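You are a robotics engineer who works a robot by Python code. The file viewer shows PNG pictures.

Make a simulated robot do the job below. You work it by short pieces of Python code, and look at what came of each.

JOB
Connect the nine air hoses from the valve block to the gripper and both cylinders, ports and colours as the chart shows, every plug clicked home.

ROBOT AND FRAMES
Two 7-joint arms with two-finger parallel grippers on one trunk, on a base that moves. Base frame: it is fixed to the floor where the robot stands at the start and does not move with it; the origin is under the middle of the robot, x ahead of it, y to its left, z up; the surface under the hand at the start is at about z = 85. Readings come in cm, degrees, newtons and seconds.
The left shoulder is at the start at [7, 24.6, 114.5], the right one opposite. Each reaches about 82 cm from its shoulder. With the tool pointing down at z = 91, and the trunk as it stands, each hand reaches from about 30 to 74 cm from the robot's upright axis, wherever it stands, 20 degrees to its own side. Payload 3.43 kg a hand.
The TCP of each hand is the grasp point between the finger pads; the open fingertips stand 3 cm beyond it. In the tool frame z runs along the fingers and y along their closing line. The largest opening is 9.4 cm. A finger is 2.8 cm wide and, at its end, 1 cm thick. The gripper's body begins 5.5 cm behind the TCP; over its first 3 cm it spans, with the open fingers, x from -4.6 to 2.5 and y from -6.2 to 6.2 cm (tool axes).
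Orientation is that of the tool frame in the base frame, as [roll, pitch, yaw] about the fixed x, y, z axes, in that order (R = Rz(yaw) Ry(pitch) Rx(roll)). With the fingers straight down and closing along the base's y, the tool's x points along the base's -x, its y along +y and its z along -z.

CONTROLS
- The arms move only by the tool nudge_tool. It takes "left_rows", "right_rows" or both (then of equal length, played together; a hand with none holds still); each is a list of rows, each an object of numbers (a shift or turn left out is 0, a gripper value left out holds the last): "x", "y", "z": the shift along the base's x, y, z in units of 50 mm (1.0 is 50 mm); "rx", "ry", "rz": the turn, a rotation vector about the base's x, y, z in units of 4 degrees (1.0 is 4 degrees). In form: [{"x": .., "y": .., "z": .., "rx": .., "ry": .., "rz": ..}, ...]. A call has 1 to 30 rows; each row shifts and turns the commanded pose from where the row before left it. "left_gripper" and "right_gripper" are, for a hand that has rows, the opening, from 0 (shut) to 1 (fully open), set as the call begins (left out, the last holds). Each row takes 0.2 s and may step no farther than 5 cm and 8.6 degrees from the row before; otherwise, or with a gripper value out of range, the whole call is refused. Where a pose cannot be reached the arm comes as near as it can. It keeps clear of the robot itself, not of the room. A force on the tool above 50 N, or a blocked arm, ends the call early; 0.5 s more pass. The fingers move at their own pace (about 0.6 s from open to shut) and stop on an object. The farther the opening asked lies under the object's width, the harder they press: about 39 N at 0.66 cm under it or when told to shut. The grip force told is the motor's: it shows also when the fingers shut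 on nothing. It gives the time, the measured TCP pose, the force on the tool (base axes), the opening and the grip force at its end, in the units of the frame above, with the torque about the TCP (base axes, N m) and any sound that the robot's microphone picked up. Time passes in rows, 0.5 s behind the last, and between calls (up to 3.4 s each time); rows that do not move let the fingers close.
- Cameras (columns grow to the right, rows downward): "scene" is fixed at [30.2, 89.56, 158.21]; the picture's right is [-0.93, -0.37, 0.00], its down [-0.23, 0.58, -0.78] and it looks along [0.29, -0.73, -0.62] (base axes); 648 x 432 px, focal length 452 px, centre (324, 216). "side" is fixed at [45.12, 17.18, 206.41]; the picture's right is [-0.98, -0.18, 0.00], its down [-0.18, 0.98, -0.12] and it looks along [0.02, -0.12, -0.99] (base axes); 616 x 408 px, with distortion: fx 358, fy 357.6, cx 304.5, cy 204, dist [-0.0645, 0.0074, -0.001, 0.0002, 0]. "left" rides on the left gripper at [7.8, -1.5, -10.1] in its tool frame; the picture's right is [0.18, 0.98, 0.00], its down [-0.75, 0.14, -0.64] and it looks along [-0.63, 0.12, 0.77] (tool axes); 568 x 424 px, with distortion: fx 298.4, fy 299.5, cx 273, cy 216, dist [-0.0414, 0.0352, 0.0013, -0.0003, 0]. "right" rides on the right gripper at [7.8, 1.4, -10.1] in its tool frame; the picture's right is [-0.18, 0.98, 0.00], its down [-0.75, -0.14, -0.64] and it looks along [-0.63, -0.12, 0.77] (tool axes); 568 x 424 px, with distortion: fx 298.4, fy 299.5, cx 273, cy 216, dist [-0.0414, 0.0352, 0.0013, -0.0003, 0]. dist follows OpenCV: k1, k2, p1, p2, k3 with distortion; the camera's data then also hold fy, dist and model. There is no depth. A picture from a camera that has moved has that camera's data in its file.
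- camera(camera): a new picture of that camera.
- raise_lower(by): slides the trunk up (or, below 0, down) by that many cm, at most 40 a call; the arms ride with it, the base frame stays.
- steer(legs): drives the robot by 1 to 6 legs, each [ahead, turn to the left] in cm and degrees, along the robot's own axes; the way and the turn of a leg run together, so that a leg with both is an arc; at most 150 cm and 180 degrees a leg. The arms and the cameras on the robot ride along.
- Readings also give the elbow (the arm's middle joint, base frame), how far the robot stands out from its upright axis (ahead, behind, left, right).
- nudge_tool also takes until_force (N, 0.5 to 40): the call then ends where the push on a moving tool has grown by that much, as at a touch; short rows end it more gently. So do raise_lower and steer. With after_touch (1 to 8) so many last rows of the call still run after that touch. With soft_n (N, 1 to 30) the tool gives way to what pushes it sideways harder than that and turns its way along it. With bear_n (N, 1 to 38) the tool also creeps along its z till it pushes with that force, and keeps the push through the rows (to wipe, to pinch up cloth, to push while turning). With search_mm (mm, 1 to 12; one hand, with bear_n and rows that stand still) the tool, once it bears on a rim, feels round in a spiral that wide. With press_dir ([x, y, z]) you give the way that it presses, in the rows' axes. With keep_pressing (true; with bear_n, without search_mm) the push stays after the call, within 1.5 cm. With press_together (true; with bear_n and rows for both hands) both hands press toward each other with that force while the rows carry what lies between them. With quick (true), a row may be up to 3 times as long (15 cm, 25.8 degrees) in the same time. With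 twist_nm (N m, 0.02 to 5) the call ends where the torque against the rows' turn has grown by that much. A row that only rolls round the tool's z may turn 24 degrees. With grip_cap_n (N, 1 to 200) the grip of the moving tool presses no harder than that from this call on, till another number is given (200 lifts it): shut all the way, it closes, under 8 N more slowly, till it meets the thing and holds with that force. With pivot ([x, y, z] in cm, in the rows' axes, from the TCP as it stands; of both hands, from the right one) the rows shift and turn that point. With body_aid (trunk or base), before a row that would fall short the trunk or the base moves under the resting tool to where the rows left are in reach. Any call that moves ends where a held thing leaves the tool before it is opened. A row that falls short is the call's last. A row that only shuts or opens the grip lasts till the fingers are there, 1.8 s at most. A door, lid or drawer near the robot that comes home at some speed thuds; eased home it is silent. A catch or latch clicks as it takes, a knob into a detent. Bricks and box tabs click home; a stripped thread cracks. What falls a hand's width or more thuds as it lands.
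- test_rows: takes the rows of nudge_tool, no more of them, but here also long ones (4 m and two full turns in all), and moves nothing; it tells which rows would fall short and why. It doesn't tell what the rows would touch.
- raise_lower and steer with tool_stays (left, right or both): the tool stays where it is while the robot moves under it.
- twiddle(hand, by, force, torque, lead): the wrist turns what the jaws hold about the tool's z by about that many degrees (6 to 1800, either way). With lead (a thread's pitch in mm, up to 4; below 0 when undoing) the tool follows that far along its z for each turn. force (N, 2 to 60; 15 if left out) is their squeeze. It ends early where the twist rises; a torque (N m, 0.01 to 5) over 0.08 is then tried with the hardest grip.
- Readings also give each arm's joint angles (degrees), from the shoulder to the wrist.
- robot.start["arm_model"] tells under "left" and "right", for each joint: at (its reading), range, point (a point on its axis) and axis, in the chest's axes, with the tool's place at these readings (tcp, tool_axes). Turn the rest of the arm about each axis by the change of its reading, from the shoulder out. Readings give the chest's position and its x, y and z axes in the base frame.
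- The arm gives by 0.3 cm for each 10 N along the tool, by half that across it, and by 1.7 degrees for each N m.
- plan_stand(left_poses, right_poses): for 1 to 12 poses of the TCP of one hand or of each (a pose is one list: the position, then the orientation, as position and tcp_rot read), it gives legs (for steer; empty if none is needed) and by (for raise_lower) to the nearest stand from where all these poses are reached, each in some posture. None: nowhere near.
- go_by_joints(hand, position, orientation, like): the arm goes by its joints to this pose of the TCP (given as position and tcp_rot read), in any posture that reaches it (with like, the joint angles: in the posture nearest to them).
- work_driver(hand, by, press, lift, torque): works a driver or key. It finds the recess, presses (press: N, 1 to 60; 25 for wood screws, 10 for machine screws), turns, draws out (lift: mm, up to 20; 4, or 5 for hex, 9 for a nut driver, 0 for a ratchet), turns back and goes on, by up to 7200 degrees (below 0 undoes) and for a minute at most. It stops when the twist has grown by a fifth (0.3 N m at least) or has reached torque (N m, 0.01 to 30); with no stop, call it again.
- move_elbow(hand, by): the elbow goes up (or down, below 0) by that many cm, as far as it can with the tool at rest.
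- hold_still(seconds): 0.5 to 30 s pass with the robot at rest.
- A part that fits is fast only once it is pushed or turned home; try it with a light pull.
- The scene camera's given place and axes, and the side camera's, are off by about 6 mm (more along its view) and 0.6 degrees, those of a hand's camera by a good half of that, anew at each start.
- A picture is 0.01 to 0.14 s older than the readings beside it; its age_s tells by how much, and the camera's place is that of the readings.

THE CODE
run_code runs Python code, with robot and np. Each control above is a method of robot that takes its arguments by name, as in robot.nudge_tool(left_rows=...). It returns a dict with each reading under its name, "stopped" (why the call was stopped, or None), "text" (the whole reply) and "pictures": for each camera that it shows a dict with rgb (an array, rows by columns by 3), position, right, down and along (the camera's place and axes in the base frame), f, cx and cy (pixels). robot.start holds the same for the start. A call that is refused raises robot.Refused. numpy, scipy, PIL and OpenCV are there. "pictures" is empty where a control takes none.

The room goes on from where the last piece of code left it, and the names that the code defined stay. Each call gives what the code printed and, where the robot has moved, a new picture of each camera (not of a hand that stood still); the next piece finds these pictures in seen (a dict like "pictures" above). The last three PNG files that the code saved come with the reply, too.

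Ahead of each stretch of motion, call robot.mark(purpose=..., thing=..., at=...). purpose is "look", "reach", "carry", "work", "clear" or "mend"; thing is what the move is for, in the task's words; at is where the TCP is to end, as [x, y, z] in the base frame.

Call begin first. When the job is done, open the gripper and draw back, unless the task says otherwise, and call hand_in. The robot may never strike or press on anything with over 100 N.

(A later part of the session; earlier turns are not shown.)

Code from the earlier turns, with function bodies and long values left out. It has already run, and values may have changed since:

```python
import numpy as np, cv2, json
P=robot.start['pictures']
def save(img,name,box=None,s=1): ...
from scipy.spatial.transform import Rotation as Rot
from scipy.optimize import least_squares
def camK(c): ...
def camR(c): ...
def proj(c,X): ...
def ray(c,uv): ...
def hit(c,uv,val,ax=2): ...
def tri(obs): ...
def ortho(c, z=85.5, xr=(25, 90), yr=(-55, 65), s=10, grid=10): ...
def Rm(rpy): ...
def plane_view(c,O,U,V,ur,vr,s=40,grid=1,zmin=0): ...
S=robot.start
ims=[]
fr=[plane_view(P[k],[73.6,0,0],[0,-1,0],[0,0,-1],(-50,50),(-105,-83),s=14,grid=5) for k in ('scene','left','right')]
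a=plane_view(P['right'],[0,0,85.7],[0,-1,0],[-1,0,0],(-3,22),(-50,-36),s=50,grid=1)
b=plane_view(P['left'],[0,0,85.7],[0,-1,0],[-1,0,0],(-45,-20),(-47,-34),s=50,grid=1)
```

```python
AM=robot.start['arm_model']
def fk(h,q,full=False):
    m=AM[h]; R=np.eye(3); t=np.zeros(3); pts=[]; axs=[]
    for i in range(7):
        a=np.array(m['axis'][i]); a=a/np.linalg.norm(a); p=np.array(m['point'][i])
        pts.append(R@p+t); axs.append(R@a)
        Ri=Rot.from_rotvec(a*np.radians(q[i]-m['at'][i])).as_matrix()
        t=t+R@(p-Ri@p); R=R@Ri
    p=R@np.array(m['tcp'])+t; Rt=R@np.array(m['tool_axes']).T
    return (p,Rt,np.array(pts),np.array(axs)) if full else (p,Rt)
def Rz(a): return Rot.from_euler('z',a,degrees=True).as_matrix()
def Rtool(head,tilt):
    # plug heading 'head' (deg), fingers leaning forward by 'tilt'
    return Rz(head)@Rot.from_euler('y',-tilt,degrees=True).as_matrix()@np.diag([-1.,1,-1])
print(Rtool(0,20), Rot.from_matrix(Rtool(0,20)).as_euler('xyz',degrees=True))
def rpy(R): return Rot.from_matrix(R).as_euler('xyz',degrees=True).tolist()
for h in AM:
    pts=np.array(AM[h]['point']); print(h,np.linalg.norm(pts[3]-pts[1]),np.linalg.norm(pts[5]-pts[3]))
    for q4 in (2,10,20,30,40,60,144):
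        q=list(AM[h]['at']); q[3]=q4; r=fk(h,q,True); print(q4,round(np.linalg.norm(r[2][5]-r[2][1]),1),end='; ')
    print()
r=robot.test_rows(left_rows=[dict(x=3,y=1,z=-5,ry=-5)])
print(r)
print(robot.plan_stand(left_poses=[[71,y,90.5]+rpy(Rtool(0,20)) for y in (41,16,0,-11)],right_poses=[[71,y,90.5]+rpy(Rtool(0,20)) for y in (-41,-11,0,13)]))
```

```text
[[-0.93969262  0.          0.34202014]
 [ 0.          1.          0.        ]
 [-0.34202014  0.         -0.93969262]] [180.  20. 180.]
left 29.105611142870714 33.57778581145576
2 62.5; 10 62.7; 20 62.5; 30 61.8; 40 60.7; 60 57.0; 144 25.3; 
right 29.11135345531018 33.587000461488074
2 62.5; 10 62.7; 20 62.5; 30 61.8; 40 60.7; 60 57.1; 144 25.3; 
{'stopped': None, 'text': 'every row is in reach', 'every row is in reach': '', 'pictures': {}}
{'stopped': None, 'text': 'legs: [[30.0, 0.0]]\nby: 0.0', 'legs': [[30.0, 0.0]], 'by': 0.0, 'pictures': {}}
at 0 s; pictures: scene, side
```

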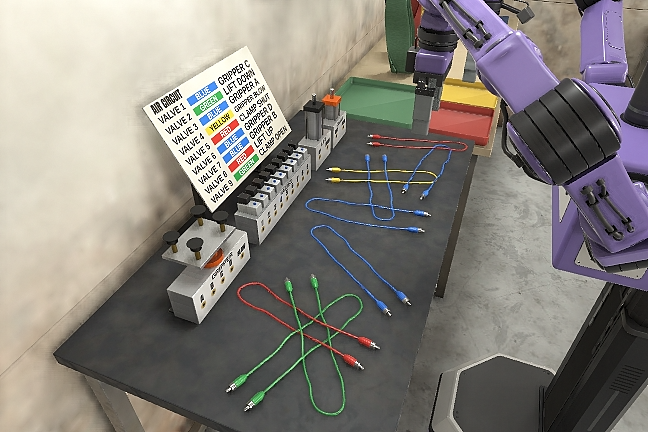

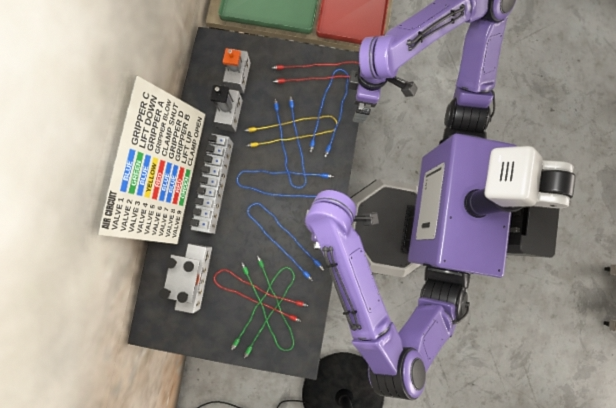

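```python
def rotm(a,th):
    x,y,z=a; c,s=np.cos(th),np.sin(th); C=1-c
    return np.array([[c+x*x*C,x*y*C-z*s,x*z*C+y*s],[y*x*C+z*s,c+y*y*C,y*z*C-x*s],[z*x*C-y*s,z*y*C+x*s,c+z*z*C]])
_M={h:dict(ax=np.array([np.array(a)/np.linalg.norm(a) for a in AM[h]['axis']]),pt=np.array(AM[h]['point']),at=np.array(AM[h]['at']),tcp=np.array(AM[h]['tcp']),T=np.array(AM[h]['tool_axes']).T,rg=np.array(AM[h]['range'])) for h in AM}
def fk(h,q,full=False):
    m=_M[h]; R=np.eye(3); t=np.zeros(3); pts=np.zeros((7,3)); axs=np.zeros((7,3))
    for i in range(7):
        a=m['ax'][i]; p=m['pt'][i]
        pts[i]=R@p+t; axs[i]=R@a
        Ri=rotm(a,np.radians(q[i]-m['at'][i])); t=t+R@(p-Ri@p); R=R@Ri
    p=R@m['tcp']+t; Rt=R@m['T']
    return (p,Rt,pts,axs) if full else (p,Rt)
def ik(h,p,R,q0,it=60,margin=2,center=0.0):
    q=np.array(q0,float); rg=_M[h]['rg']; lo=rg[:,0]+margin; hi=rg[:,1]-margin
    for k in range(it):
        pp,RR,pts,axs=fk(h,q,True)
        e=np.r_[p-pp,20*cv2.Rodrigues(R@RR.T)[0].ravel()]
        if np.linalg.norm(e)<0.02 and k>0: break
        J=np.vstack([np.cross(axs,pp-pts).T,20*axs.T])
        free=np.ones(7,bool)
        for _ in range(3):
            Jf=J*free
            dq=np.degrees(Jf.T@np.linalg.solve(Jf@Jf.T+1.0*np.eye(6),e))
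            blk=((q<=lo+1e-6)&(dq<0))|((q>=hi-1e-6)&(dq>0))
            if not blk.any(): break
            free&=~blk
        mx=np.abs(dq).max()
        if mx>15: dq*=15/mx
        q=np.clip(q+dq,lo,hi)
    return q,np.linalg.norm(e)
def tochest(p,R,stand):
    x,y,a,z=stand; Q=Rz(a)
    return Q.T@(np.array(p,float)-[x,y,z]),Q.T@R
TILT=20
def gpose(x,y,z,head,tilt=TILT):
    R=Rtool(head,tilt); return np.array([x,y,z])-2.0*R[:,2],R
rng=np.random.default_rng(0)
def reach(h,p,R,stand,n=8):
    pc,Rc=tochest(p,R,stand); out=[]
    for i in range(n):
        q0=np.array([rng.uniform(60,160),rng.uniform(0,70),rng.uniform(-30,100),rng.uniform(30,100),rng.uniform(-150,150),rng.choice([-100,100]),rng.uniform(-150,150)])
        q,e=ik(h,pc,Rc,q0)
        if e<0.1: out.append(q)
    return out
for fx in (0,10,15,20):
    for h in ('left','right'):
        ok=[y for y in range(-45,50,5) if reach(h,*gpose(72,y,88.2,0),(fx,0,0,114.5),5)]
        print(fx,h,min(ok),max(ok))
# chest size
print(hit(P['side'],[(409,261),(422,157),(439,264),(453,134)],100), hit(P['side'],[(439,264),(453,134)],122))
for uv,uv2 in [((552,266),(409,261))]:
    print(tri([(P['scene'],uv),(P['side'],uv2)]))
```

```text
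0 left 5 45
0 right -45 -5
10 left -10 45
10 right -45 10
15 left -15 45
15 right -45 15
20 left -15 45
20 right -45 15
[[ 13.95298423  15.77158116 100.        ]
 [ 14.56773415 -16.16751156 100.        ]
 [  4.94390167  15.10063712 100.        ]
 [  5.93192886 -25.25246889 100.        ]] [[ 13.250209    15.53054017 122.        ]
 [ 14.03396406 -16.47966262 122.        ]]
(array([12.33409396, 15.72303279, 96.42553506]), [[-1.9, -0.1], [1.8, 0.3]])
at 0 s; pictures: none, as the robot has not moved
```

```python
def sols(h,p,R,stand,n=60):
    S_=reach(h,p,R,stand,n); out={}
    for q in S_:
        _,_,pts,_=fk(h,q,True); el=pts[3]
        rg=_M[h]['rg']; mar=np.minimum(q-rg[:,0],rg[:,1]-q).min()
        if el[2]<-12 or abs(el[1])<22: continue
        k='A' if q[5]>0 else 'B'
        if k not in out or mar>out[k][0]: out[k]=(mar,q,el)
    return out
def show(h,name,x,y,z,head,stand,n=30):
    o=sols(h,*gpose(x,y,z,head),stand,n)
    print(h[0],name,' | '.join('%s m%.0f %s el%s'%(k,v[0],np.round(v[1]).astype(int).tolist(),np.round(v[2]).astype(int).tolist()) for k,v in sorted(o.items())))
for st in [(14,0,0,114.5),(14,0,0,122)]:
    print(st)
    for nm,a in dict(A=(72,41,88.2,0),V1=(72,16,88.2,0),V7=(72,-4,88.2,0),B1a=(41,26.5,85.7,143),B1b=(38,22.5,85.7,143),B2a=(40.5,-0.5,85.7,185),B2b=(40.5,-7.7,85.7,185),B4=(47.3,-18,85.7,88),Y=(67.5,-14,85.7,17),G1=(56,54.5,85.7,70),R1=(43,41,85.7,170)).items():
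        show('left',nm,*a,st)
    for nm,a in dict(OPEN=(72,-41,88.2,0),V9=(72,-11,88.2,0),V4=(72,6,88.2,0),B2b=(40.5,-7.7,85.7,185),B4=(41.6,-17,85.7,80),Y=(69,-19,85.7,17),B3=(57,-31.5,85.7,-70),R2=(63,-39,85.7,12)).items():
        show('right',nm,*a,st)
```

```text
(14, 0, 0, 114.5)
l A A m5 [136, 25, -6, 93, 159, 25, 162] el[27, 37, 17] | B m51 [105, 69, 61, 93, -76, -66, 45] el[20, 51, 2]
l V1 A m43 [127, 20, 31, 99, 93, 42, -127] el[31, 33, 14] | B m45 [111, 35, 53, 99, -78, -64, 83] el[31, 39, 7]
l V7 A m31 [82, 8, 89, 76, 35, 95, -138] el[36, 26, -4]
l B1a A m4 [106, 70, 54, 140, 53, 109, -4] el[19, 51, 2] | B m4 [82, 73, 79, 140, -56, -119, -109] el[18, 52, -2]
l B1b 
l B2a A m26 [102, 18, 65, 118, 91, 74, 73] el[35, 31, 5] | B m26 [108, 15, 60, 118, -44, -68, -70] el[35, 29, 7]
l B2b A m33 [70, 10, 91, 106, 56, 108, 67] el[34, 26, -10] | B m32 [79, 9, 84, 106, -53, -98, -49] el[35, 26, -6]
l B4 
l Y 
l G1 A m34 [121, 96, 46, 110, 34, 93, -118] el[7, 54, -2] | B m34 [64, 94, 100, 110, -89, -88, 117] el[8, 54, 0]
l R1 A m18 [95, 96, 69, 126, 47, 118, -20] el[7, 54, -1] | B m18 [129, 100, 37, 126, -52, -127, -116] el[6, 53, -4]
r OPEN A m16 [125, -7, -33, 93, -122, 42, 101] el[32, -23, 15] | B m51 [87, 71, 83, 93, -80, -73, 46] el[19, -51, -1]
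r V9 A m46 [112, 25, 52, 96, 72, 62, -126] el[33, -35, 9] | B m48 [76, 35, 97, 96, -90, -96, 91] el[32, -39, -6]
r V4 A m27 [86, 4, 84, 73, 42, 91, -135] el[36, -24, -2]
r B2b A m17 [137, 2, 35, 127, 142, 44, 38] el[29, -24, 20] | B m17 [109, 29, 57, 127, -47, -75, -81] el[33, -37, 7]
r B4 
r Y A m27 [131, 20, 19, 106, 105, 24, -145] el[30, -33, 16] | B m38 [116, 42, 43, 106, -82, -50, 60] el[29, -42, 8]
r B3 A m20 [143, 6, 2, 124, 105, 31, -58] el[27, -28, 21] | B m20 [143, 3, 1, 124, -55, -28, 135] el[27, -26, 21]
r R2 A m11 [146, 31, -12, 113, 153, 12, 157] el[23, -40, 19] | B m31 [77, 86, 88, 113, -85, -68, 37] el[12, -53, -1]
(14, 0, 0, 122)
l A A m17 [114, -6, -33, 89, -109, 39, 94] el[35, 23, 9] | B m55 [95, 65, 60, 89, -83, -55, 43] el[22, 50, 0]
l V1 A m46 [101, 33, 53, 94, 60, 58, -126] el[32, 38, 3] | B m50 [72, 41, 90, 94, -99, -81, 83] el[30, 41, -7]
l V7 A m29 [65, 6, 100, 71, 17, 95, -143] el[34, 25, -12] | B m28 [84, 5, 74, 71, -89, -78, 97] el[36, 24, -4]
l B1a A m11 [87, 66, 59, 133, 45, 100, 1] el[21, 50, -2] | B m11 [81, 68, 65, 133, -73, -104, -116] el[20, 50, -3]
l B1b A m7 [129, 6, 15, 137, 106, 32, 29] el[31, 27, 16] | B m7 [80, 61, 64, 137, -74, -103, -106] el[23, 49, -4]
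l B2a B m32 [99, 11, 54, 112, -54, -61, -72] el[36, 28, 3]
l B2b A m25 [89, 2, 64, 100, 86, 72, 75] el[36, 23, -2] | B m29 [79, 6, 72, 100, -60, -83, -59] el[35, 25, -7]
l B4 
l Y 
l G1 A m40 [102, 89, 50, 104, 40, 75, -104] el[10, 54, -1] | B m40 [82, 89, 70, 104, -98, -76, 118] el[10, 54, -1]
l R1 A m24 [137, 91, 13, 120, 51, 101, -10] el[9, 54, -2] | B m24 [85, 90, 65, 120, -67, -100, -128] el[9, 54, -1]
r OPEN A m22 [122, 13, -15, 89, -142, 20, 118] el[32, -32, 12] | B m55 [104, 62, 48, 89, -80, -50, 42] el[22, -49, 2]
r V9 A m45 [93, 29, 64, 91, 53, 67, -127] el[34, -36, 0] | B m53 [87, 31, 72, 91, -93, -72, 90] el[33, -37, -2]
r V4 A m25 [67, 2, 97, 67, 20, 94, -141] el[34, -23, -11] | B m25 [80, 2, 79, 67, -92, -82, 96] el[35, -23, -6]
r B2b A m23 [70, 37, 79, 121, 54, 99, 50] el[30, -40, -9] | B m23 [82, 34, 67, 121, -64, -87, -74] el[32, -38, -5]
r B4 
r Y A m25 [90, 47, 63, 101, 53, 57, -147] el[29, -44, -1] | B m43 [80, 49, 75, 101, -99, -63, 62] el[28, -45, -4]
r B3 A m26 [129, 4, 2, 118, 89, 26, -37] el[31, -27, 16] | B m10 [98, 59, 51, 118, -92, -88, 162] el[24, -48, 1]
r R2 A m37 [130, 26, -11, 107, -115, 7, 72] el[29, -38, 14] | B m37 [132, 50, 2, 107, -83, -19, 35] el[23, -47, 10]
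at 0 s; pictures: none, as the robot has not moved
```

```python
ST={}; LOG=[]; PICS=[]
def upd(r,tag=''):
    for k,v in r.items():
        if k not in('pictures','text'): ST[k]=v
    LOG.append((tag,{k:v for k,v in r.items() if k!='pictures'}))
    for k,c in r.get('pictures',{}).items():
        c=dict(c); c['name']=k; c['tag']=tag
        if k in('left','right'): c['tcp']=np.array(ST[k+'_position']); c['rot']=np.array(ST[k+'_tcp_rot']); c['width']=ST[k+'_gripper_width']
        PICS.append(c); LAST[k]=c
    return r
LAST={}
upd(robot.start,'start')
def brief(h,r):
    extra=[l for l in r['text'].split('\n') if not any(l.startswith(s) for s in('left_','right_','clock','trunk','robot x','stands','chest'))]
    print('t',r.get('clock'),h[0],ST[h+'_position'],ST[h+'_tcp_rot'],'F',ST[h+'_ft_force'],'w',ST[h+'_gripper_width'],'g',ST[h+'_grasp_force'],'q',np.round(ST[h+'_joint angles']).astype(int).tolist(),'|',r['stopped'],extra)
def pose(h): return np.array(ST[h+'_position'],float),Rm(ST[h+'_tcp_rot'])
def headtilt(R):
    hd=np.degrees(np.arctan2(-R[0,1],R[1,1])); f=np.array([np.cos(np.radians(hd)),np.sin(np.radians(hd)),0])
    return hd,np.degrees(np.arctan2(R[:,2]@f,-R[2,2]))
def dense(W,blend):
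    # W: rows of [x,y,z,head,tilt]; corners rounded by quadratic Beziers
    W=np.array(W,float); out=[W[0]]
    def ln(a,b): return max(np.linalg.norm(a[:3]-b[:3]),1e-6)
    cur=W[0]
    for i in range(1,len(W)):
        if i<len(W)-1:
            bl=blend[i-1] if hasattr(blend,'__len__') else blend
            f1=min(bl/ln(W[i],W[i-1]),0.5 if i>1 else 0.8); f2=min(bl/ln(W[i],W[i+1]),0.5 if i<len(W)-2 else 0.8)
            a=W[i]+(W[i-1]-W[i])*f1; b=W[i]+(W[i+1]-W[i])*f2
            out+=[cur+(a-cur)*t for t in np.linspace(0,1,40)[1:]]
            out+=[(1-t)**2*a+2*t*(1-t)*W[i]+t*t*b for t in np.linspace(0,1,40)[1:]]; cur=b
        else: out+=[cur+(W[i]-cur)*t for t in np.linspace(0,1,40)[1:]]
    return np.array(out)
def plan(p0,R0,wps,head0,v=4.0,w=8.0,blend=5,ramp=2.0):
    h0,t0=headtilt(R0); h0+=360*round((head0-h0)/360)
    D=dense([list(p0)+[h0,t0]]+[list(x) for x in wps],blend)
    d=np.diff(D,axis=0); ds=np.maximum(np.linalg.norm(d[:,:3],axis=1)/v,np.hypot(d[:,3],d[:,4])/w)+1e-9
    s=np.r_[0,np.cumsum(ds)]; n=max(int(np.ceil(s[-1]+ramp)),2)
    tt=np.linspace(0,n,n*20+1); rp=min(ramp,n/2); vel=np.minimum(1,np.minimum(tt,n-tt)/rp); cs=np.r_[0,np.cumsum((vel[1:]+vel[:-1])/2)]
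    sk=cs[20::20]/cs[-1]*s[-1]
    Q=np.stack([np.interp(sk,s,D[:,j]) for j in range(5)],1)
    E=cv2.Rodrigues(R0@Rtool(h0,t0).T)[0].ravel()
    rows=[]; pp,RR=np.array(p0,float),R0
    for q,f in zip(Q,sk/s[-1]):
        Rn=cv2.Rodrigues(E*(1-f))[0]@Rtool(q[3],q[4]); dp=(q[:3]-pp)/5; dr=np.degrees(cv2.Rodrigues(Rn@RR.T)[0].ravel())/4
        rows.append(dict(zip(('x','y','z','rx','ry','rz'),[round(float(a),5) for a in np.r_[dp,dr]]))); pp,RR=q[:3],Rn
    return rows,Q
def curstand():
    c=ST['chest position']; a=np.array(ST['chest axes']); return (c[0],c[1],np.degrees(np.arctan2(a[0][1],a[0][0])),c[2])
def plugpts(c,name,pts,z=85.75):
    for p in pts: print(name,np.round(hit(c,p,z)[0],2))
# pre-grasp over the nearer plug of the free blue hose
Rg=Rtool(143,TILT); pg=np.array([38.4,22.2,85.75])-(2.3+9)*Rg[:,2]
print(pg)
q0=np.array(ST['left_joint angles'])
for q in sorted([q for q in reach('left',pg,Rg,(0,0,0,114.5),60) if q[5]<0],key=lambda q:q[2]):
    _,_,pts,_=fk('left',q,True)
    path=np.array([fk('left',q0+(q-q0)*t)[0] for t in np.linspace(0,1,21)])+[0,0,114.5]
    a,b=path[0],path[-1]; dev=np.linalg.norm(np.cross(path-a,(b-a)/np.linalg.norm(b-a)),axis=1).max()
    print(np.round(q).astype(int),np.round(pts[3]),round(dev,1),np.round(path[10]))
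```

```text
[41.48658858 19.87408868 96.36852661]
[152 -21   3 110  28 -68 165] [22. 14. 23.] 24.2 [ 61.   1. 112.]
[152 -20   3 110  28 -68 166] [22. 14. 23.] 24.2 [ 61.   0. 112.]
[152 -16   5 110  22 -68 170] [23. 16. 23.] 24.2 [ 61.   0. 113.]
[152 -16   5 110  22 -68 170] [23. 16. 23.] 24.2 [ 61.   0. 113.]
[152 -16   5 110  22 -68 170] [23. 16. 23.] 24.2 [ 61.   0. 113.]
[152 -16   5 110  22 -68 170] [23. 16. 23.] 24.2 [ 61.   0. 113.]
[ 148    3   16  110   -2  -71 -169] [25. 25. 23.] 23.7 [ 62.   1. 119.]
[ 148    4   16  110   -2  -71 -169] [25. 26. 23.] 23.7 [ 62.   1. 119.]
[ 142   18   27  110  -17  -80 -152] [26. 33. 20.] 23.0 [ 61.   0. 122.]
[ 128   36   45  110  -29  -99 -132] [28. 40. 14.] 22.2 [ 60.  -0. 126.]
[ 128   36   46  110  -29  -99 -132] [28. 40. 13.] 22.2 [ 60.  -0. 126.]
[ 120   41   56  110  -31 -108 -124] [28. 42. 10.] 21.9 [ 59.  -1. 127.]
[ 116   43   61  110  -32 -112 -121] [28. 43.  9.] 21.8 [ 58.  -1. 127.]
[ 114   44   63  110  -32 -114 -119] [28. 43.  8.] 21.8 [ 58.  -2. 128.]
[ 112   45   65  110  -32 -116 -118] [28. 43.  7.] 21.7 [ 58.  -2. 128.]
[ 110   45   67  110  -32 -117 -117] [28. 43.  7.] 21.7 [ 57.  -2. 128.]
[ 108   46   69  110  -32 -119 -115] [28. 43.  6.] 21.7 [ 57.  -2. 128.]
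[  97   48   82  110  -31 -130 -107] [29. 44.  2.] 21.4 [ 55.  -3. 129.]
[  75   47  107  110  -19 -159  -83] [28. 44. -5.] 20.6 [ 50.  -6. 132.]
[  74   46  108  110  -17 -161  -81] [28. 44. -5.] 20.6 [ 49.  -6. 132.]
at 0 s; pictures: none, as the robot has not moved
```

```python
robot.mark(purpose="reach",thing="plug of the first blue hose",at=[39.0,21.7,88.4])
try:
    r=upd(robot.go_by_joints(hand='left',position=pg.tolist(),orientation=rpy(Rg),like=[120,41,56,110,-31,-108,-124]),'pre1')
    print(r['text'])
except robot.Refused as e: print('refused',e)
```

```text
clock: 4.9
left_position: [41.54, 19.73, 96.38]
left_tcp_rot: [179.9, 20.0, -37.0]
left_ft_force: [0.3, -0.6, -0.1]
left_moment: [-0.01, 0.0, 0.01]
left_gripper_width: 9.41
left_grasp_force: 0.0
left_joint angles: [119.6, 41.3, 55.7, 110.5, -31.2, -107.9, -124.3]
left_elbow: [28.04, 42.05, 124.85]
right_position: [36.44, -21.73, 121.63]
right_tcp_rot: [180.0, 0.1, 180.0]
right_ft_force: [-0.1, -0.6, 0.1]
right_moment: [0.0, 0.02, -0.01]
right_gripper_width: 9.39
right_grasp_force: 0.1
right_joint angles: [169.5, 48.4, 46.1, 113.4, -0.1, -118.6, 87.9]
right_elbow: [13.04, -45.03, 134.57]
trunk travel left (down, up): [-72.5, 11.5]
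robot x, y, heading: [0.02, -0.3, -0.1]
stands out: [53.9, 27.2, 49.5, 52.8]
chest position: [0.01, 0.0, 114.65]
chest axes: [[1.0, 0.0, -0.0001], [0.0, 1.0, 0.0], [0.0001, 0.0, 1.0]]
at 5 s; pictures: scene, left, side
```

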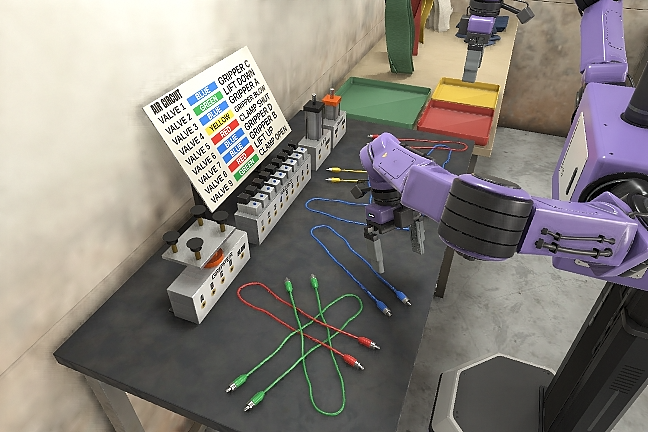

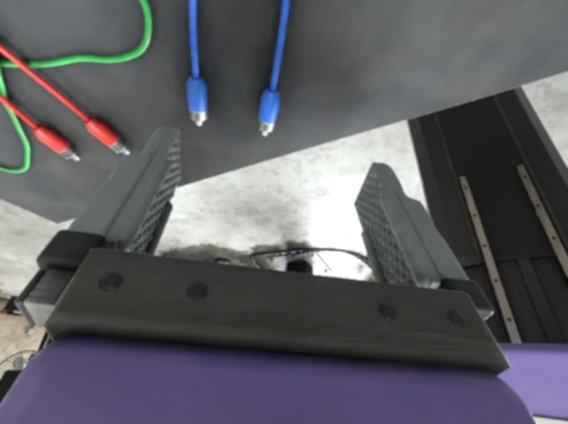

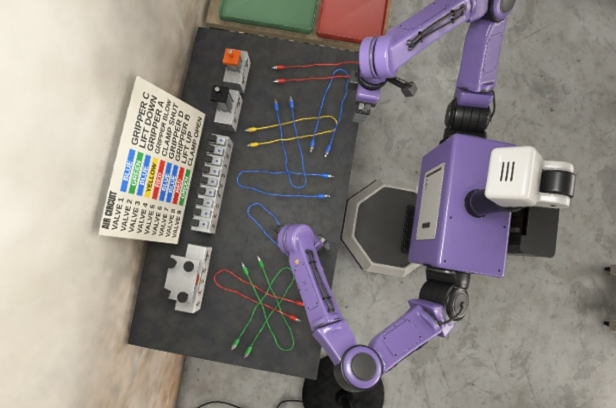

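```python
c=LAST['left']; p,R=pose('left'); print((c['position']-p)@R,(c['position']-pg)@Rg)
def zoom(c,u,v,hw,hh,s,step=10):
    x0,y0=int(u-hw),int(v-hh)
    M=np.array([[s,0,-x0*s],[0,s,-y0*s]],float)
    im=cv2.warpAffine(c['rgb'],M,(int(2*hw*s),int(2*hh*s)),flags=cv2.INTER_CUBIC)
    if step:
        for x in range(int(np.ceil(x0/step)*step),x0+2*hw,step):
            q=int((x-x0)*s); cv2.line(im,(q,0),(q,6),(255,255,0),1); cv2.putText(im,str(x),(q+2,16),0,0.4,(255,255,0),1)
            for y in range(int(np.ceil(y0/step)*step),y0+2*hh,step): cv2.circle(im,(q,int((y-y0)*s)),1,(255,0,255),-1)
        for y in range(int(np.ceil(y0/step)*step),y0+2*hh,step):
            q=int((y-y0)*s); cv2.line(im,(0,q),(6,q),(255,255,0),1); cv2.putText(im,str(y),(8,q+4),0,0.4,(255,255,0),1)
    return im
save(np.hstack([zoom(c,170,150,30,40,8),zoom(c,270,105,25,40,8),zoom(c,375,190,30,40,8)]),'a.png')
cr=PICS[1] if PICS[1]['name']=='right' else None
save(np.hstack([zoom(cr,172,190,30,40,8),zoom(cr,385,150,30,40,8)]),'b.png')
```

```text
[-13.26758619  13.24612836 -34.87368406] [-13.14994136  13.26817269 -34.95177873]
at 5 s; pictures: a.png, b.png
```

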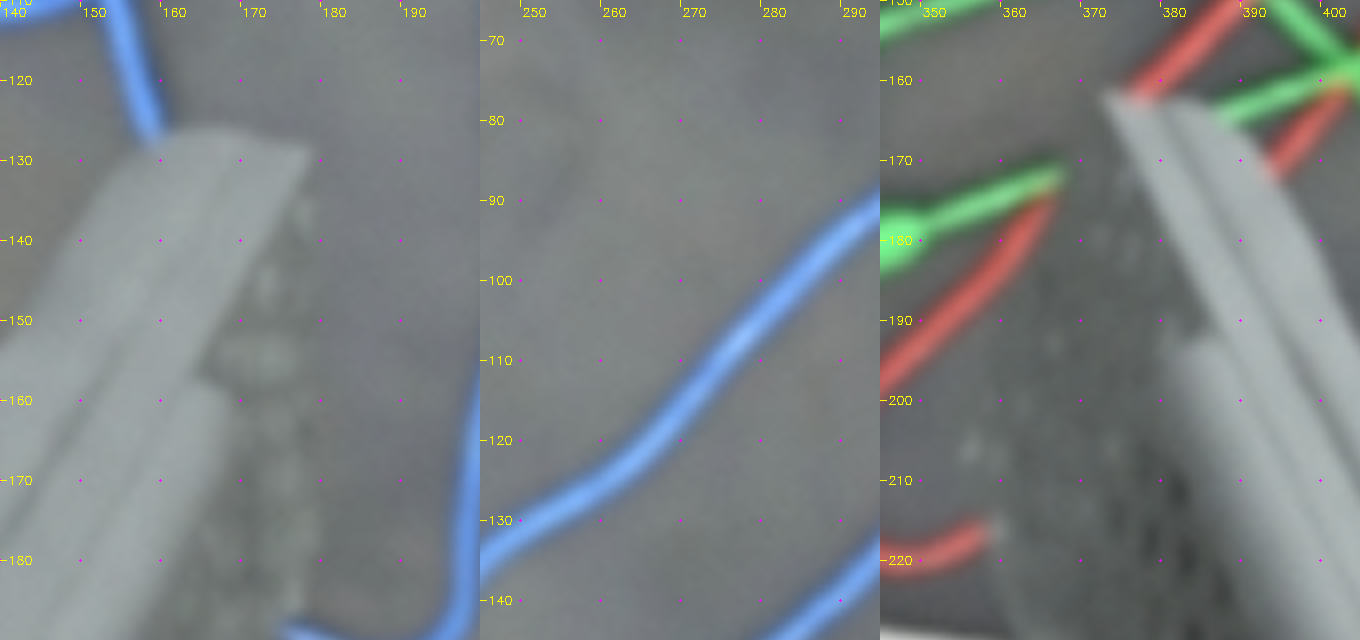

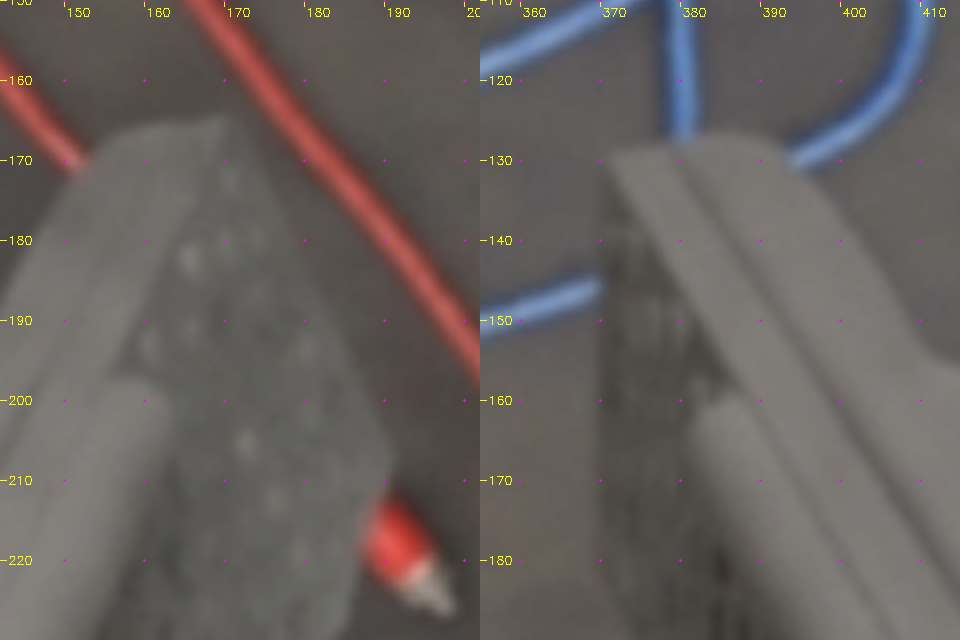

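```python
def ingest(pics,tag):
    for k,c in pics.items():
        c=dict(c); c['name']=k; c['tag']=tag
        if k in('left','right'): c['tcp']=np.array(ST[k+'_position']); c['rot']=np.array(ST[k+'_tcp_rot']); c['width']=ST[k+'_gripper_width']
        PICS.append(c); LAST[k]=c
ingest(seen,'pre1')
c=LAST['left']; p,R=pose('left'); print((c['position']-p)@R,(c['position']-pg)@Rg, camR(c)@R)
save(np.hstack([zoom(c,170,160,25,50,7),zoom(c,270,105,25,50,7),zoom(c,372,190,25,50,7)]),'a.png')
print([(i,x['name'],x['tag']) for i,x in enumerate(PICS)])
```

```text
[  7.68044036  -1.4426823  -10.02375197] [  7.7980852   -1.37724431 -10.07624769] [[ 1.82484387e-01  9.83208357e-01  8.80760904e-04]
 [-7.54224933e-01  1.40559414e-01 -6.41395199e-01]
 [-6.30748918e-01  1.16380318e-01  7.67210156e-01]]
[(0, 'scene', 'start'), (1, 'right', 'start'), (2, 'left', 'start'), (3, 'side', 'start'), (4, 'scene', 'pre1'), (5, 'right', 'pre1'), (6, 'left', 'pre1'), (7, 'side', 'pre1')]
at 5 s; pictures: a.png
```

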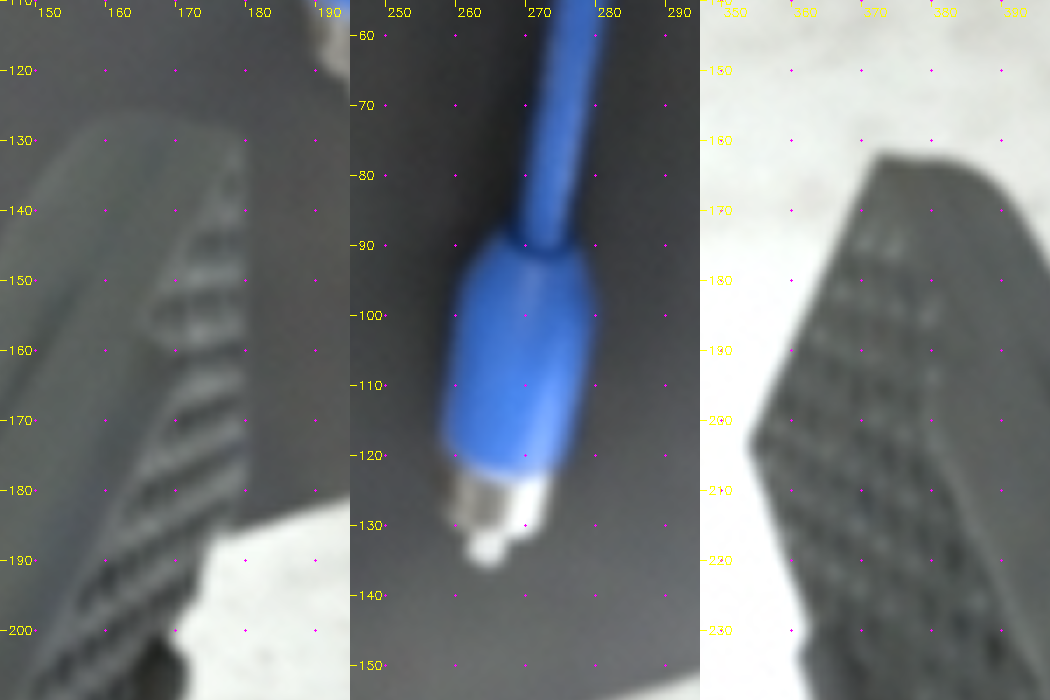

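```python
print(PICS[1]['position'],PICS[5]['position'],PICS[1]['along'],PICS[5]['along'])
from scipy.optimize import minimize
def chroma(rgb,col):
    a=rgb.astype(np.float32); r,g,b=a[...,0],a[...,1],a[...,2]
    if col=='blue': m=b-r
    elif col=='red': m=r-np.maximum(g,b)*0.5-np.minimum(g,b)*0.5-3*np.maximum(0,g-b-20)
    elif col=='green': m=g-np.maximum(r,b)
    else: m=np.minimum(r,g)-b
    return m/(a.max(2)*0.5+70)
PROF=[(0,0.73),(-1.85,0.73),(-2.15,0.62),(-2.45,0.40)]
def plug_pts(X,d,prof):
    d=np.array(d,float); a=np.cross(d,[0,0,1.]); a/=np.linalg.norm(a); b=np.cross(d,a)
    th=np.linspace(0,2*np.pi,20,endpoint=False); ring=np.outer(np.cos(th),a)+np.outer(np.sin(th),b)
    return np.vstack([X+d*u+ring*r for u,r in prof])
def hull(c,X,d,prof): return cv2.convexHull(proj(c,plug_pts(X,d,prof)).astype(np.float32)).reshape(-1,2)
COLLAR=[(0,0.62),(0.8,0.62)]; PIN=[(0.8,0.2),(1.7,0.2),(1.85,0.08)]; STUB=[(-2.4,0.24),(-3.8,0.24)]
def render(c,X,d,box,ss=4):
    x0,y0,x1,y1=box; im=np.zeros(((y1-y0)*ss,(x1-x0)*ss),np.uint8)
    def fill(prof,val):
        h=(hull(c,X,d,prof)-[x0,y0]+0.5)*ss-0.5; cv2.fillConvexPoly(im,np.round(h*16).astype(np.int32),val,cv2.LINE_8,4)
    fill(PROF,255); fill(STUB,255)
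    if (c['position']-X)@d>0: fill(COLLAR,0)
    im=cv2.resize(im.astype(np.float32)/255,(x1-x0,y1-y0),interpolation=cv2.INTER_AREA)
    return cv2.GaussianBlur(im,(0,0),0.9)
def dirv(hd,pt=0): return np.array([np.cos(np.radians(hd))*np.cos(np.radians(pt)),np.sin(np.radians(hd))*np.cos(np.radians(pt)),np.sin(np.radians(pt))])
def fitplug(c,x,y,hd,col,z=85.73,search=1.5):
    # returns the body/collar boundary point on the axis, the heading and a score
    X=np.array([x,y,z]); sc=c['f']/np.linalg.norm(c['position']-X)
    uv=proj(c,X-dirv(hd)*1.2)[0]; m=int(sc*(3.4+search))+3; H,W=c['rgb'].shape[:2]
    box=(max(int(uv[0])-m,0),max(int(uv[1])-m,0),min(int(uv[0])+m,W),min(int(uv[1])+m,H))
    if box[2]-box[0]<m or box[3]-box[1]<m: return None
    ch=chroma(c['rgb'][box[1]:box[3],box[0]:box[2]],col); bg=np.median(ch); top=np.percentile(ch,99)
    if top-bg<0.12: return None
    M=np.clip((ch-bg)/(0.8*(top-bg)),0,1)
    def cost(v):
        d=dirv(v[2]*20); T=render(c,np.array([v[0],v[1],z])+d*1.2,d,box); return float(((T-M)**2).sum())
    best=None
    for dh in (-25,0,25):
        C=X-dirv(hd)*1.2; d=dirv(hd+dh); T=render(c,C+d*1.2,d,box); k=int(sc*search)+1
        cc=cv2.matchTemplate(cv2.copyMakeBorder(M,k,k,k,k,cv2.BORDER_CONSTANT,value=0),T,cv2.TM_CCORR)
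        _,mx,_,loc=cv2.minMaxLoc(cc); C2=hit(c,uv+np.array(loc)-k,z)[0]; v=np.array([C2[0],C2[1],(hd+dh)/20]); cs=cost(v)
        if best is None or cs<best[0]: best=(cs,v)
    v=best[1]
    o=minimize(cost,v,method='Nelder-Mead',options=dict(initial_simplex=[v,v+[.15,0,0],v+[0,.15,0],v+[0,0,.4]],xatol=0.005,fatol=0.005))
    v=o.x; d=dirv(v[2]*20); Xf=np.array([v[0],v[1],z])+d*1.2; T=render(c,Xf,d,box)
    return Xf,v[2]*20,float((T*M).sum()/(T*T).sum())
PL0={'G1a':(61.0,53.6,70,'green'),'G1b':(56.3,55.2,72,'green'),'G2a':(62.7,27.3,-56,'green'),'G2b':(57.9,24.2,-57,'green'),
'R1a':(42.3,41.2,170,'red'),'R1b':(41,36.1,175,'red'),'B1a':(40.6,27.2,143,'blue'),'B1b':(37.6,22.9,143,'blue'),'B2a':(39.9,-0.6,188,'blue'),'B2b':(39.9,-7.7,184,'blue'),
'B3a':(62.5,-30,-73,'blue'),'B3b':(57.4,-32.2,-72,'blue'),'Ya':(68.6,-13.8,17,'yellow'),'Yb':(70.2,-19,17,'yellow'),'B4a':(47.3,-16.8,88,'blue'),'B4b':(41.7,-16,78,'blue'),'R2a':(63.6,-38.5,12,'red'),'R2b':(65.3,-43.5,12,'red')}
off={'side':(1.7,-0.2),'scene':(0,1.8),'left':(0,0),'right':(0,0)}
OBS=[]
for i in (0,1,2,7,6):
    c=PICS[i]
    for n,(x,y,hd,col) in PL0.items():
        uv=proj(c,[x,y,85.7])[0]; H,W=c['rgb'].shape[:2]
        if ((np.array([x,y,85.7])-c['position'])@c['along']<5) or not(8<uv[0]<W-8 and 14<uv[1]<H-8): continue
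        o=off[c['name']]; f=fitplug(c,x+o[0],y+o[1],hd,col)
        if f is None: continue
        print(i,n,np.round(f[0][:2],2),round(f[1]),round(f[2],2),end=' | ')
        if f[2]>0.75: OBS.append((i,n,proj(c,f[0]-dirv(f[1])*1.2)[0]))
    print()
```

```text
[ 28.58 -20.18 131.78] [ 28.6  -20.18 131.77] [ 0.6315 -0.1184 -0.7663] [ 0.6315 -0.1183 -0.7663]
0 G1a [60.77 54.69] 67 1.06 | 0 G1b [56.29 56.52] 69 1.05 | 0 G2a [62.18 29.61] -54 1.11 | 0 G2b [57.45 26.53] -57 1.08 | 0 R1a [42.46 42.77] 167 1.06 | 0 R1b [41.07 37.76] 174 1.06 | 0 B1a [40.72 28.54] 149 1.09 | 0 B1b [37.65 24.37] 149 1.06 | 0 B2a [40.04  1.29] 195 1.07 | 0 B2b [39.98 -5.73] 187 1.04 | 0 B3a [ 61.85 -27.05] -69 1.23 | 0 B3b [ 56.87 -29.15] -70 1.19 | 0 Ya [ 67.71 -11.69] 17 1.11 | 0 Yb [ 69.49 -17.03] 12 1.12 | 0 B4a [ 47.19 -14.43] 85 1.23 | 0 B4b [ 41.74 -13.94] 72 1.29 | 0 R2a [ 62.72 -36.27] 5 1.13 | 0 R2b [ 64.02 -40.8 ] 10 1.23 | 
1 B2a [39.94 -0.6 ] 189 1.04 | 1 B2b [39.9  -7.73] 183 1.07 | 1 B3a [ 62.2  -29.93] -70 1.14 | 1 B3b [ 57.19 -31.87] -71 1.14 | 1 Ya [ 67.63 -13.86] 20 1.17 | 1 Yb [ 69.36 -19.01] 21 1.18 | 1 B4a [ 47.17 -16.97] 88 1.12 | 1 B4b [ 41.65 -16.11] 78 1.08 | 1 R2a [ 63.03 -38.49] 16 1.15 | 1 R2b [ 65.09 -44.06] -20 0.83 | 
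2 G1a [60.34 52.47] 68 1.11 | 2 G1b [55.87 54.28] 71 1.11 | 2 G2a [62.11 27.68] -54 1.14 | 2 G2b [57.43 24.55] -56 1.13 | 2 R1a [42.49 41.13] 164 1.09 | 2 R1b [41.04 36.  ] 174 1.09 | 2 B1a [40.82 26.83] 143 1.09 | 2 B1b [37.78 22.65] 143 1.08 | 2 B2a [40.25 -0.61] 192 1.09 | 2 B3a [ 62.24 -29.45] -71 1.13 | 2 Ya [ 66.   -14.24] 17 0.88 | 2 Yb [ 69.52 -18.63] 20 1.15 | 2 B4a [ 47.47 -16.73] 86 1.11 | 
7 G1a [62.05 52.58] 67 1.21 | 7 G1b [57.44 54.55] 73 1.23 | 7 G2a [63.75 27.37] -56 1.3 | 7 G2b [59.02 24.36] -57 1.22 | 7 R1a [43.88 40.72] 168 1.29 | 7 R1b [42.6  35.75] 174 1.27 | 7 B2a [41.72 -1.05] 188 1.32 | 7 B2b [42.   -8.25] 185 1.36 | 7 B3a [ 64.14 -30.42] -70 1.3 | 7 B3b [ 58.99 -32.33] -73 1.29 | 7 Ya [ 69.72 -14.34] 16 1.3 | 7 Yb [ 71.54 -19.56] 18 1.35 | 7 B4a [ 49.01 -17.36] 89 1.34 | 7 B4b [ 43.4  -16.62] 79 1.34 | 7 R2a [ 65.09 -39.12] 14 1.31 | 7 R2b [ 66.53 -44.22] 12 1.26 | 
6 R1a [42.58 41.2 ] 170 0.97 | 6 R1b [41.24 36.09] 177 0.97 | 6 B1a [41.03 26.9 ] 144 0.98 | 6 B1b [38.03 22.75] 144 0.98 |
at 5 s; pictures: none, as the robot has not moved
```

```python
PORT0=dict(A=40.9,B=37.4,C=33.8,D=30.3,BLOW=25.7,V1=15.9,V2=12.6,V3=9.3,V4=6.0,V5=2.7,V6=-0.6,V7=-4.0,V8=-7.6,V9=-11.0,UP=-20.1,DOWN=-26.3,SHUT=-34.2,OPEN=-40.6)
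def findport(c,X,rad=0.95):
    # centroid of the brass ring with its dark hole on the rectified face
    X=np.array(X,float)
    for it in range(3):
        s=20; im=plane_view(c,X,[0,-1,0],[0,0,-1],(-1.5,1.5),(-1.5,1.5),s=s,grid=0).astype(np.float32)
        g=(np.arange(60)/s-1.5); U,V=np.meshgrid(g,g); rr=np.hypot(U,V)
        b=im[...,2]; bg=np.median(b[(rr>rad)&(rr<rad+0.3)&(V>-0.3)])
        w=np.clip((bg-b)/bg-0.12,0,0.3)*(rr<rad)
        if w.sum()<5 or bg<90: return None
        X=X+np.array([0,-(w*U).sum()/w.sum(),-(w*V).sum()/w.sum()])
    return proj(c,X)[0],X,w.sum()/0.3/s/s
POBS=[]
for i,names,f in [(2,['C','D','BLOW','V1','V2','V3','V4','V5','V6','DOWN'],lambda y:(y+(0.6 if y<-20 else 0),88.8)),(1,['BLOW','V1','V8','V9','UP','DOWN','SHUT','OPEN'],lambda y:(y-0.1,88.8)),(0,list(PORT0),lambda y:(y+2.8,89.2))]:
    for n in names:
        y,z=f(PORT0[n]); o=findport(PICS[i],[73.6,y,z])
        if o: POBS.append((i,n,o[0])); print(i,n,np.round(o[1][1:],2),round(o[2],2),end=' | ')
    print()
OBS=[o for o in OBS if (o[0],o[1]) not in[(1,'R2b'),(2,'Ya')]]
NOM={'left':np.array([7.78,-1.48,-10.08]),'right':np.array([7.78,1.48,-10.08])}
NOMR={h:camR(P[h])@Rm(robot.start[h+'_tcp_rot']) for h in NOM}
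FOBS=[('left',(1.4,-4.7,3),(179.3,128.6)),('left',(1.4,4.7,3),(372.3,161.4)),('left',(-1.4,4.7,3),(353.8,203.2)),('right',(1.4,-4.7,3),(170.6,164.4)),('right',(-1.4,-4.7,3),(191.2,207.5)),('right',(1.4,4.7,3),(370.8,129.2))]
CAL={k:np.zeros(6) for k in('scene','side','left','right')}
def cal(c,k=None):
    k=CAL[c['name']] if k is None else k
    R=camR(c); R2=cv2.Rodrigues(np.radians(k[3:]))[0]@R
    d=dict(c); d['position']=c['position']+k[:3]@R; d['right'],d['down'],d['along']=R2; return d
def toolcam(h,k=None):
    d=dict(P[h]); d['name']=h; d['position']=NOM[h]; d['right'],d['down'],d['along']=NOMR[h]; return cal(d,k)
cn=list(CAL); pn=list(PL0); qn=list(PORT0)
def unpack(v):
    K={k:v[6*i:6*i+6] for i,k in enumerate(cn)}; o=24; zt,xf,zp=v[o:o+3]; o+=3
    pl={n:np.r_[v[o+2*i:o+2*i+2],zt] for i,n in enumerate(pn)}; o+=2*len(pn)
    po={n:np.array([xf,v[o+i],zp]) for i,n in enumerate(qn)}; return K,pl,po
def res(v):
    K,pl,po=unpack(v); cs={i:cal(PICS[i],K[PICS[i]['name']]) for i in set([o[0] for o in OBS+POBS])}; r=[]
    for i,n,uv in OBS: r+=list((proj(cs[i],pl[n])[0]-uv)/0.6)
    for i,n,uv in POBS: r+=list((proj(cs[i],po[n])[0]-uv)/0.5)
    for h,X,uv in FOBS: r+=list((proj(toolcam(h,K[h]),X)[0]-uv)/1.5)
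    for k in cn: r+=list(K[k]/(np.array([.25,.25,.3,.3,.3,.3]) if k in NOM else np.array([.6,.6,1,.6,.6,.6])))
    return np.array(r)
v0=np.r_[np.zeros(24),85.73,74,88.2,np.array([PL0[n][:2] for n in pn]).ravel(),[PORT0[n] for n in qn]]
o=least_squares(res,v0,loss='soft_l1'); K,PLc,PORT=unpack(o.x); cov=np.linalg.inv(o.jac.T@o.jac); sd=np.sqrt(np.diag(cov))
print('rms',np.sqrt((res(o.x)**2).mean()))
for i,k in enumerate(cn): print(k,np.round(K[k],2),np.round(sd[6*i:6*i+6],2)); CAL[k]=K[k].copy()
print(np.round(o.x[24:27],2),np.round(sd[24:27],2)); print({n:round(PORT[n][1],2) for n in qn})
print([np.round(proj(toolcam(h),X)[0]-uv,1).tolist() for h,X,uv in FOBS])
print(fitplug(cal(PICS[6]),38,22.7,143,'blue',z=o.x[24]),PLc['B1b'])
```

```text
2 C [33.78 88.75] 1.24 | 2 D [30.23 88.75] 1.24 | 2 BLOW [25.72 88.79] 1.27 | 2 V1 [15.93 88.82] 1.18 | 2 V2 [12.63 88.87] 1.43 | 2 V3 [ 9.29 88.84] 1.3 | 2 V4 [ 5.96 88.87] 1.3 | 2 V5 [ 2.65 88.92] 1.34 | 2 V6 [-0.7  88.84] 1.26 | 2 DOWN [-25.79  88.98] 1.35 | 
1 BLOW [25.54 88.56] 1.41 | 1 V1 [15.63 88.63] 1.44 | 1 V8 [-7.9  88.82] 1.54 | 1 V9 [-11.26  88.87] 1.53 | 1 UP [-20.35  88.92] 1.54 | 1 DOWN [-26.63  88.96] 1.51 | 1 SHUT [-34.51  88.98] 1.41 | 1 OPEN [-40.84  89.02] 1.43 | 
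0 A [43.78 89.59] 1.68 | 0 B [40.23 89.54] 1.64 | 0 C [36.68 89.51] 1.68 | 0 D [33.12 89.48] 1.63 | 0 BLOW [28.63 89.42] 1.57 | 0 V1 [18.79 89.34] 1.56 | 0 V2 [15.41 89.26] 1.71 | 0 V3 [12.05 89.24] 1.61 | 0 V4 [ 8.66 89.25] 1.54 | 0 V5 [ 5.36 89.16] 1.47 | 0 V6 [ 1.96 89.15] 1.7 | 0 V7 [-1.4  89.12] 1.75 | 0 V8 [-4.77 89.06] 1.66 | 0 V9 [-8.16 89.06] 1.78 | 0 UP [-17.22  88.96] 1.78 | 0 DOWN [-23.49  88.86] 1.56 | 0 SHUT [-31.39  88.76] 1.45 | 0 OPEN [-37.91  88.73] 1.58 | 
rms 0.407711272274836
scene [ 0.43 -0.03  1.44 -0.48  0.01  0.12] [0.31 0.29 0.43 0.14 0.16 0.17]
side [ 0.13  0.02  0.43  0.41 -0.58 -0.24] [0.59 0.52 0.36 0.24 0.28 0.12]
left [-0.02 -0.03 -0.13  0.22 -0.06 -0.19] [0.07 0.07 0.1  0.17 0.14 0.08]
right [-0.05 -0.22  0.48  0.25 -0.31 -0.31] [0.07 0.08 0.12 0.19 0.14 0.09]
[85.58 74.39 88.24] [0.17 0.14 0.22]
{'A': np.float64(41.43), 'B': np.float64(37.84), 'C': np.float64(34.25), 'D': np.float64(30.64), 'BLOW': np.float64(26.1), 'V1': np.float64(16.12), 'V2': np.float64(12.74), 'V3': np.float64(9.34), 'V4': np.float64(5.93), 'V5': np.float64(2.57), 'V6': np.float64(-0.84), 'V7': np.float64(-4.23), 'V8': np.float64(-7.6), 'V9': np.float64(-11.0), 'UP': np.float64(-20.17), 'DOWN': np.float64(-26.46), 'SHUT': np.float64(-34.46), 'OPEN': np.float64(-40.87)}
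[[0.9, 0.4], [-1.2, -0.5], [-1.9, 1.1], [-0.1, -0.9], [-0.0, 0.8], [-1.1, -0.4]]
(array([37.89101952, 22.81224922, 85.57852723]), np.float64(144.38085057044287), 0.9891009330749512) [38.87335023 22.10862091 85.57852723]
at 5 s; pictures: none, as the robot has not moved
```

```python
cs,cl,cr,cd=[cal(PICS[i]) for i in (0,2,1,7)]
pr=np.array(robot.start['right_position']); Rr=Rm(robot.start['right_tcp_rot'])
a=plane_view(cs,pr+Rr[:,1]*2,Rr[:,0],Rr[:,2],(-7,10),(-16,4),s=30,grid=2)
b=plane_view(cd,[0,0,96.5],[0,-1,0],[-1,0,0],(-46,-21),(-88,-68),s=30,grid=2)
save(np.hstack([a,b]),'a.png')
# plate corners, valve top, cylinder cap corners
print('plate',tri([(cs,(130+283/4,30+950/4)),(cd,(90+313/3,10+873/3))]),tri([(cs,(130+422/4,30+790/4)),(cd,(90+332/3,10+750/3))]))
print('valve dot',tri([(cs,(130+498/4,30+695/4)),(cd,(90+341/3,10+643/3))]))
print('black cap',tri([(cs,(130+752/4,30+316/4)),(cd,(90+409/3,10+279/3))]))
print('orange cap',tri([(cs,(130+825/4,30+287/4)),(cd,(90+445/3,10+168/3))]))
```

```text
plate (array([74.07108562, 39.67964484, 96.86921254]), [[1.6, 0.3], [-1.8, 0.5]]) (array([74.14308126, 27.10655745, 97.08867081]), [[0.3, 0.1], [-0.3, 0.1]])
valve dot (array([75.75452316, 16.2996582 , 95.42829251]), [[-0.1, -0.0], [0.1, -0.0]])
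black cap (array([ 74.67028959, -20.41573457, 103.27659124]), [[0.5, 0.1], [-0.8, 0.1]])
orange cap (array([ 74.40496428, -34.41132411,  99.72699007]), [[0.3, 0.0], [-0.5, 0.0]])
at 5 s; pictures: a.png
```

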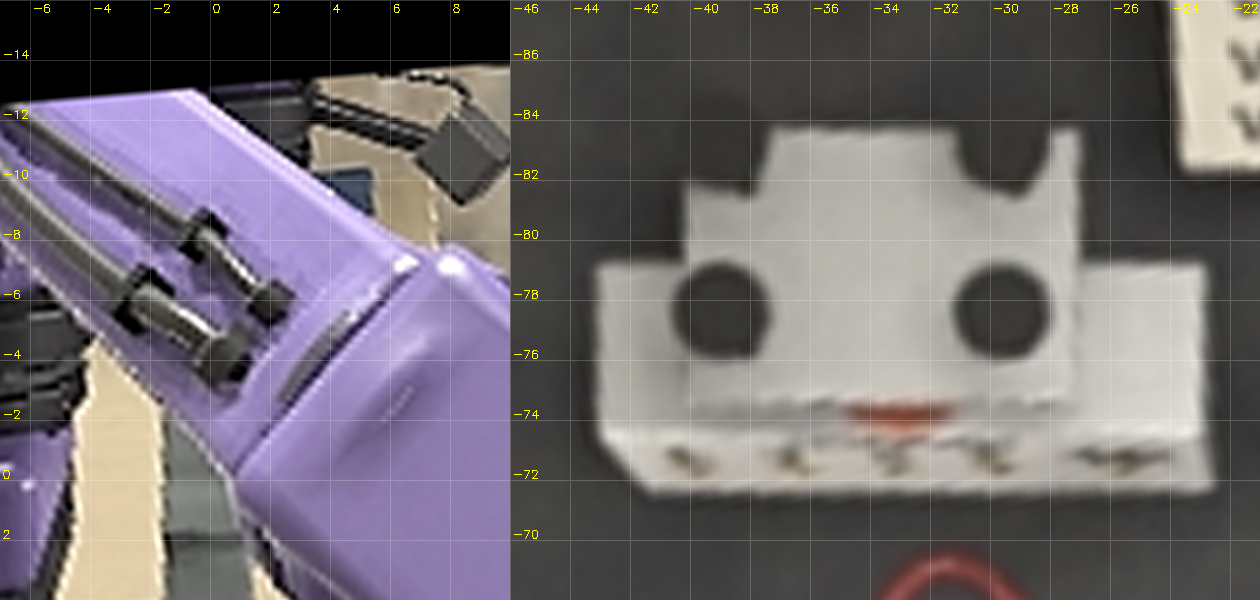

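```python
pl_=np.array(robot.start['left_position']); Rl=Rm(robot.start['left_tcp_rot'])
a=plane_view(cs,pl_+Rl[:,1]*1.5,Rl[:,0],Rl[:,2],(-7,10),(-16,4),s=30,grid=2)
b=plane_view(cal(PICS[4]),pr+Rr[:,1]*1.5,Rr[:,0],Rr[:,2],(-7,10),(-16,4),s=30,grid=2)
save(np.hstack([a,b]),'a.png')
```

```text
at 5 s; pictures: a.png
```

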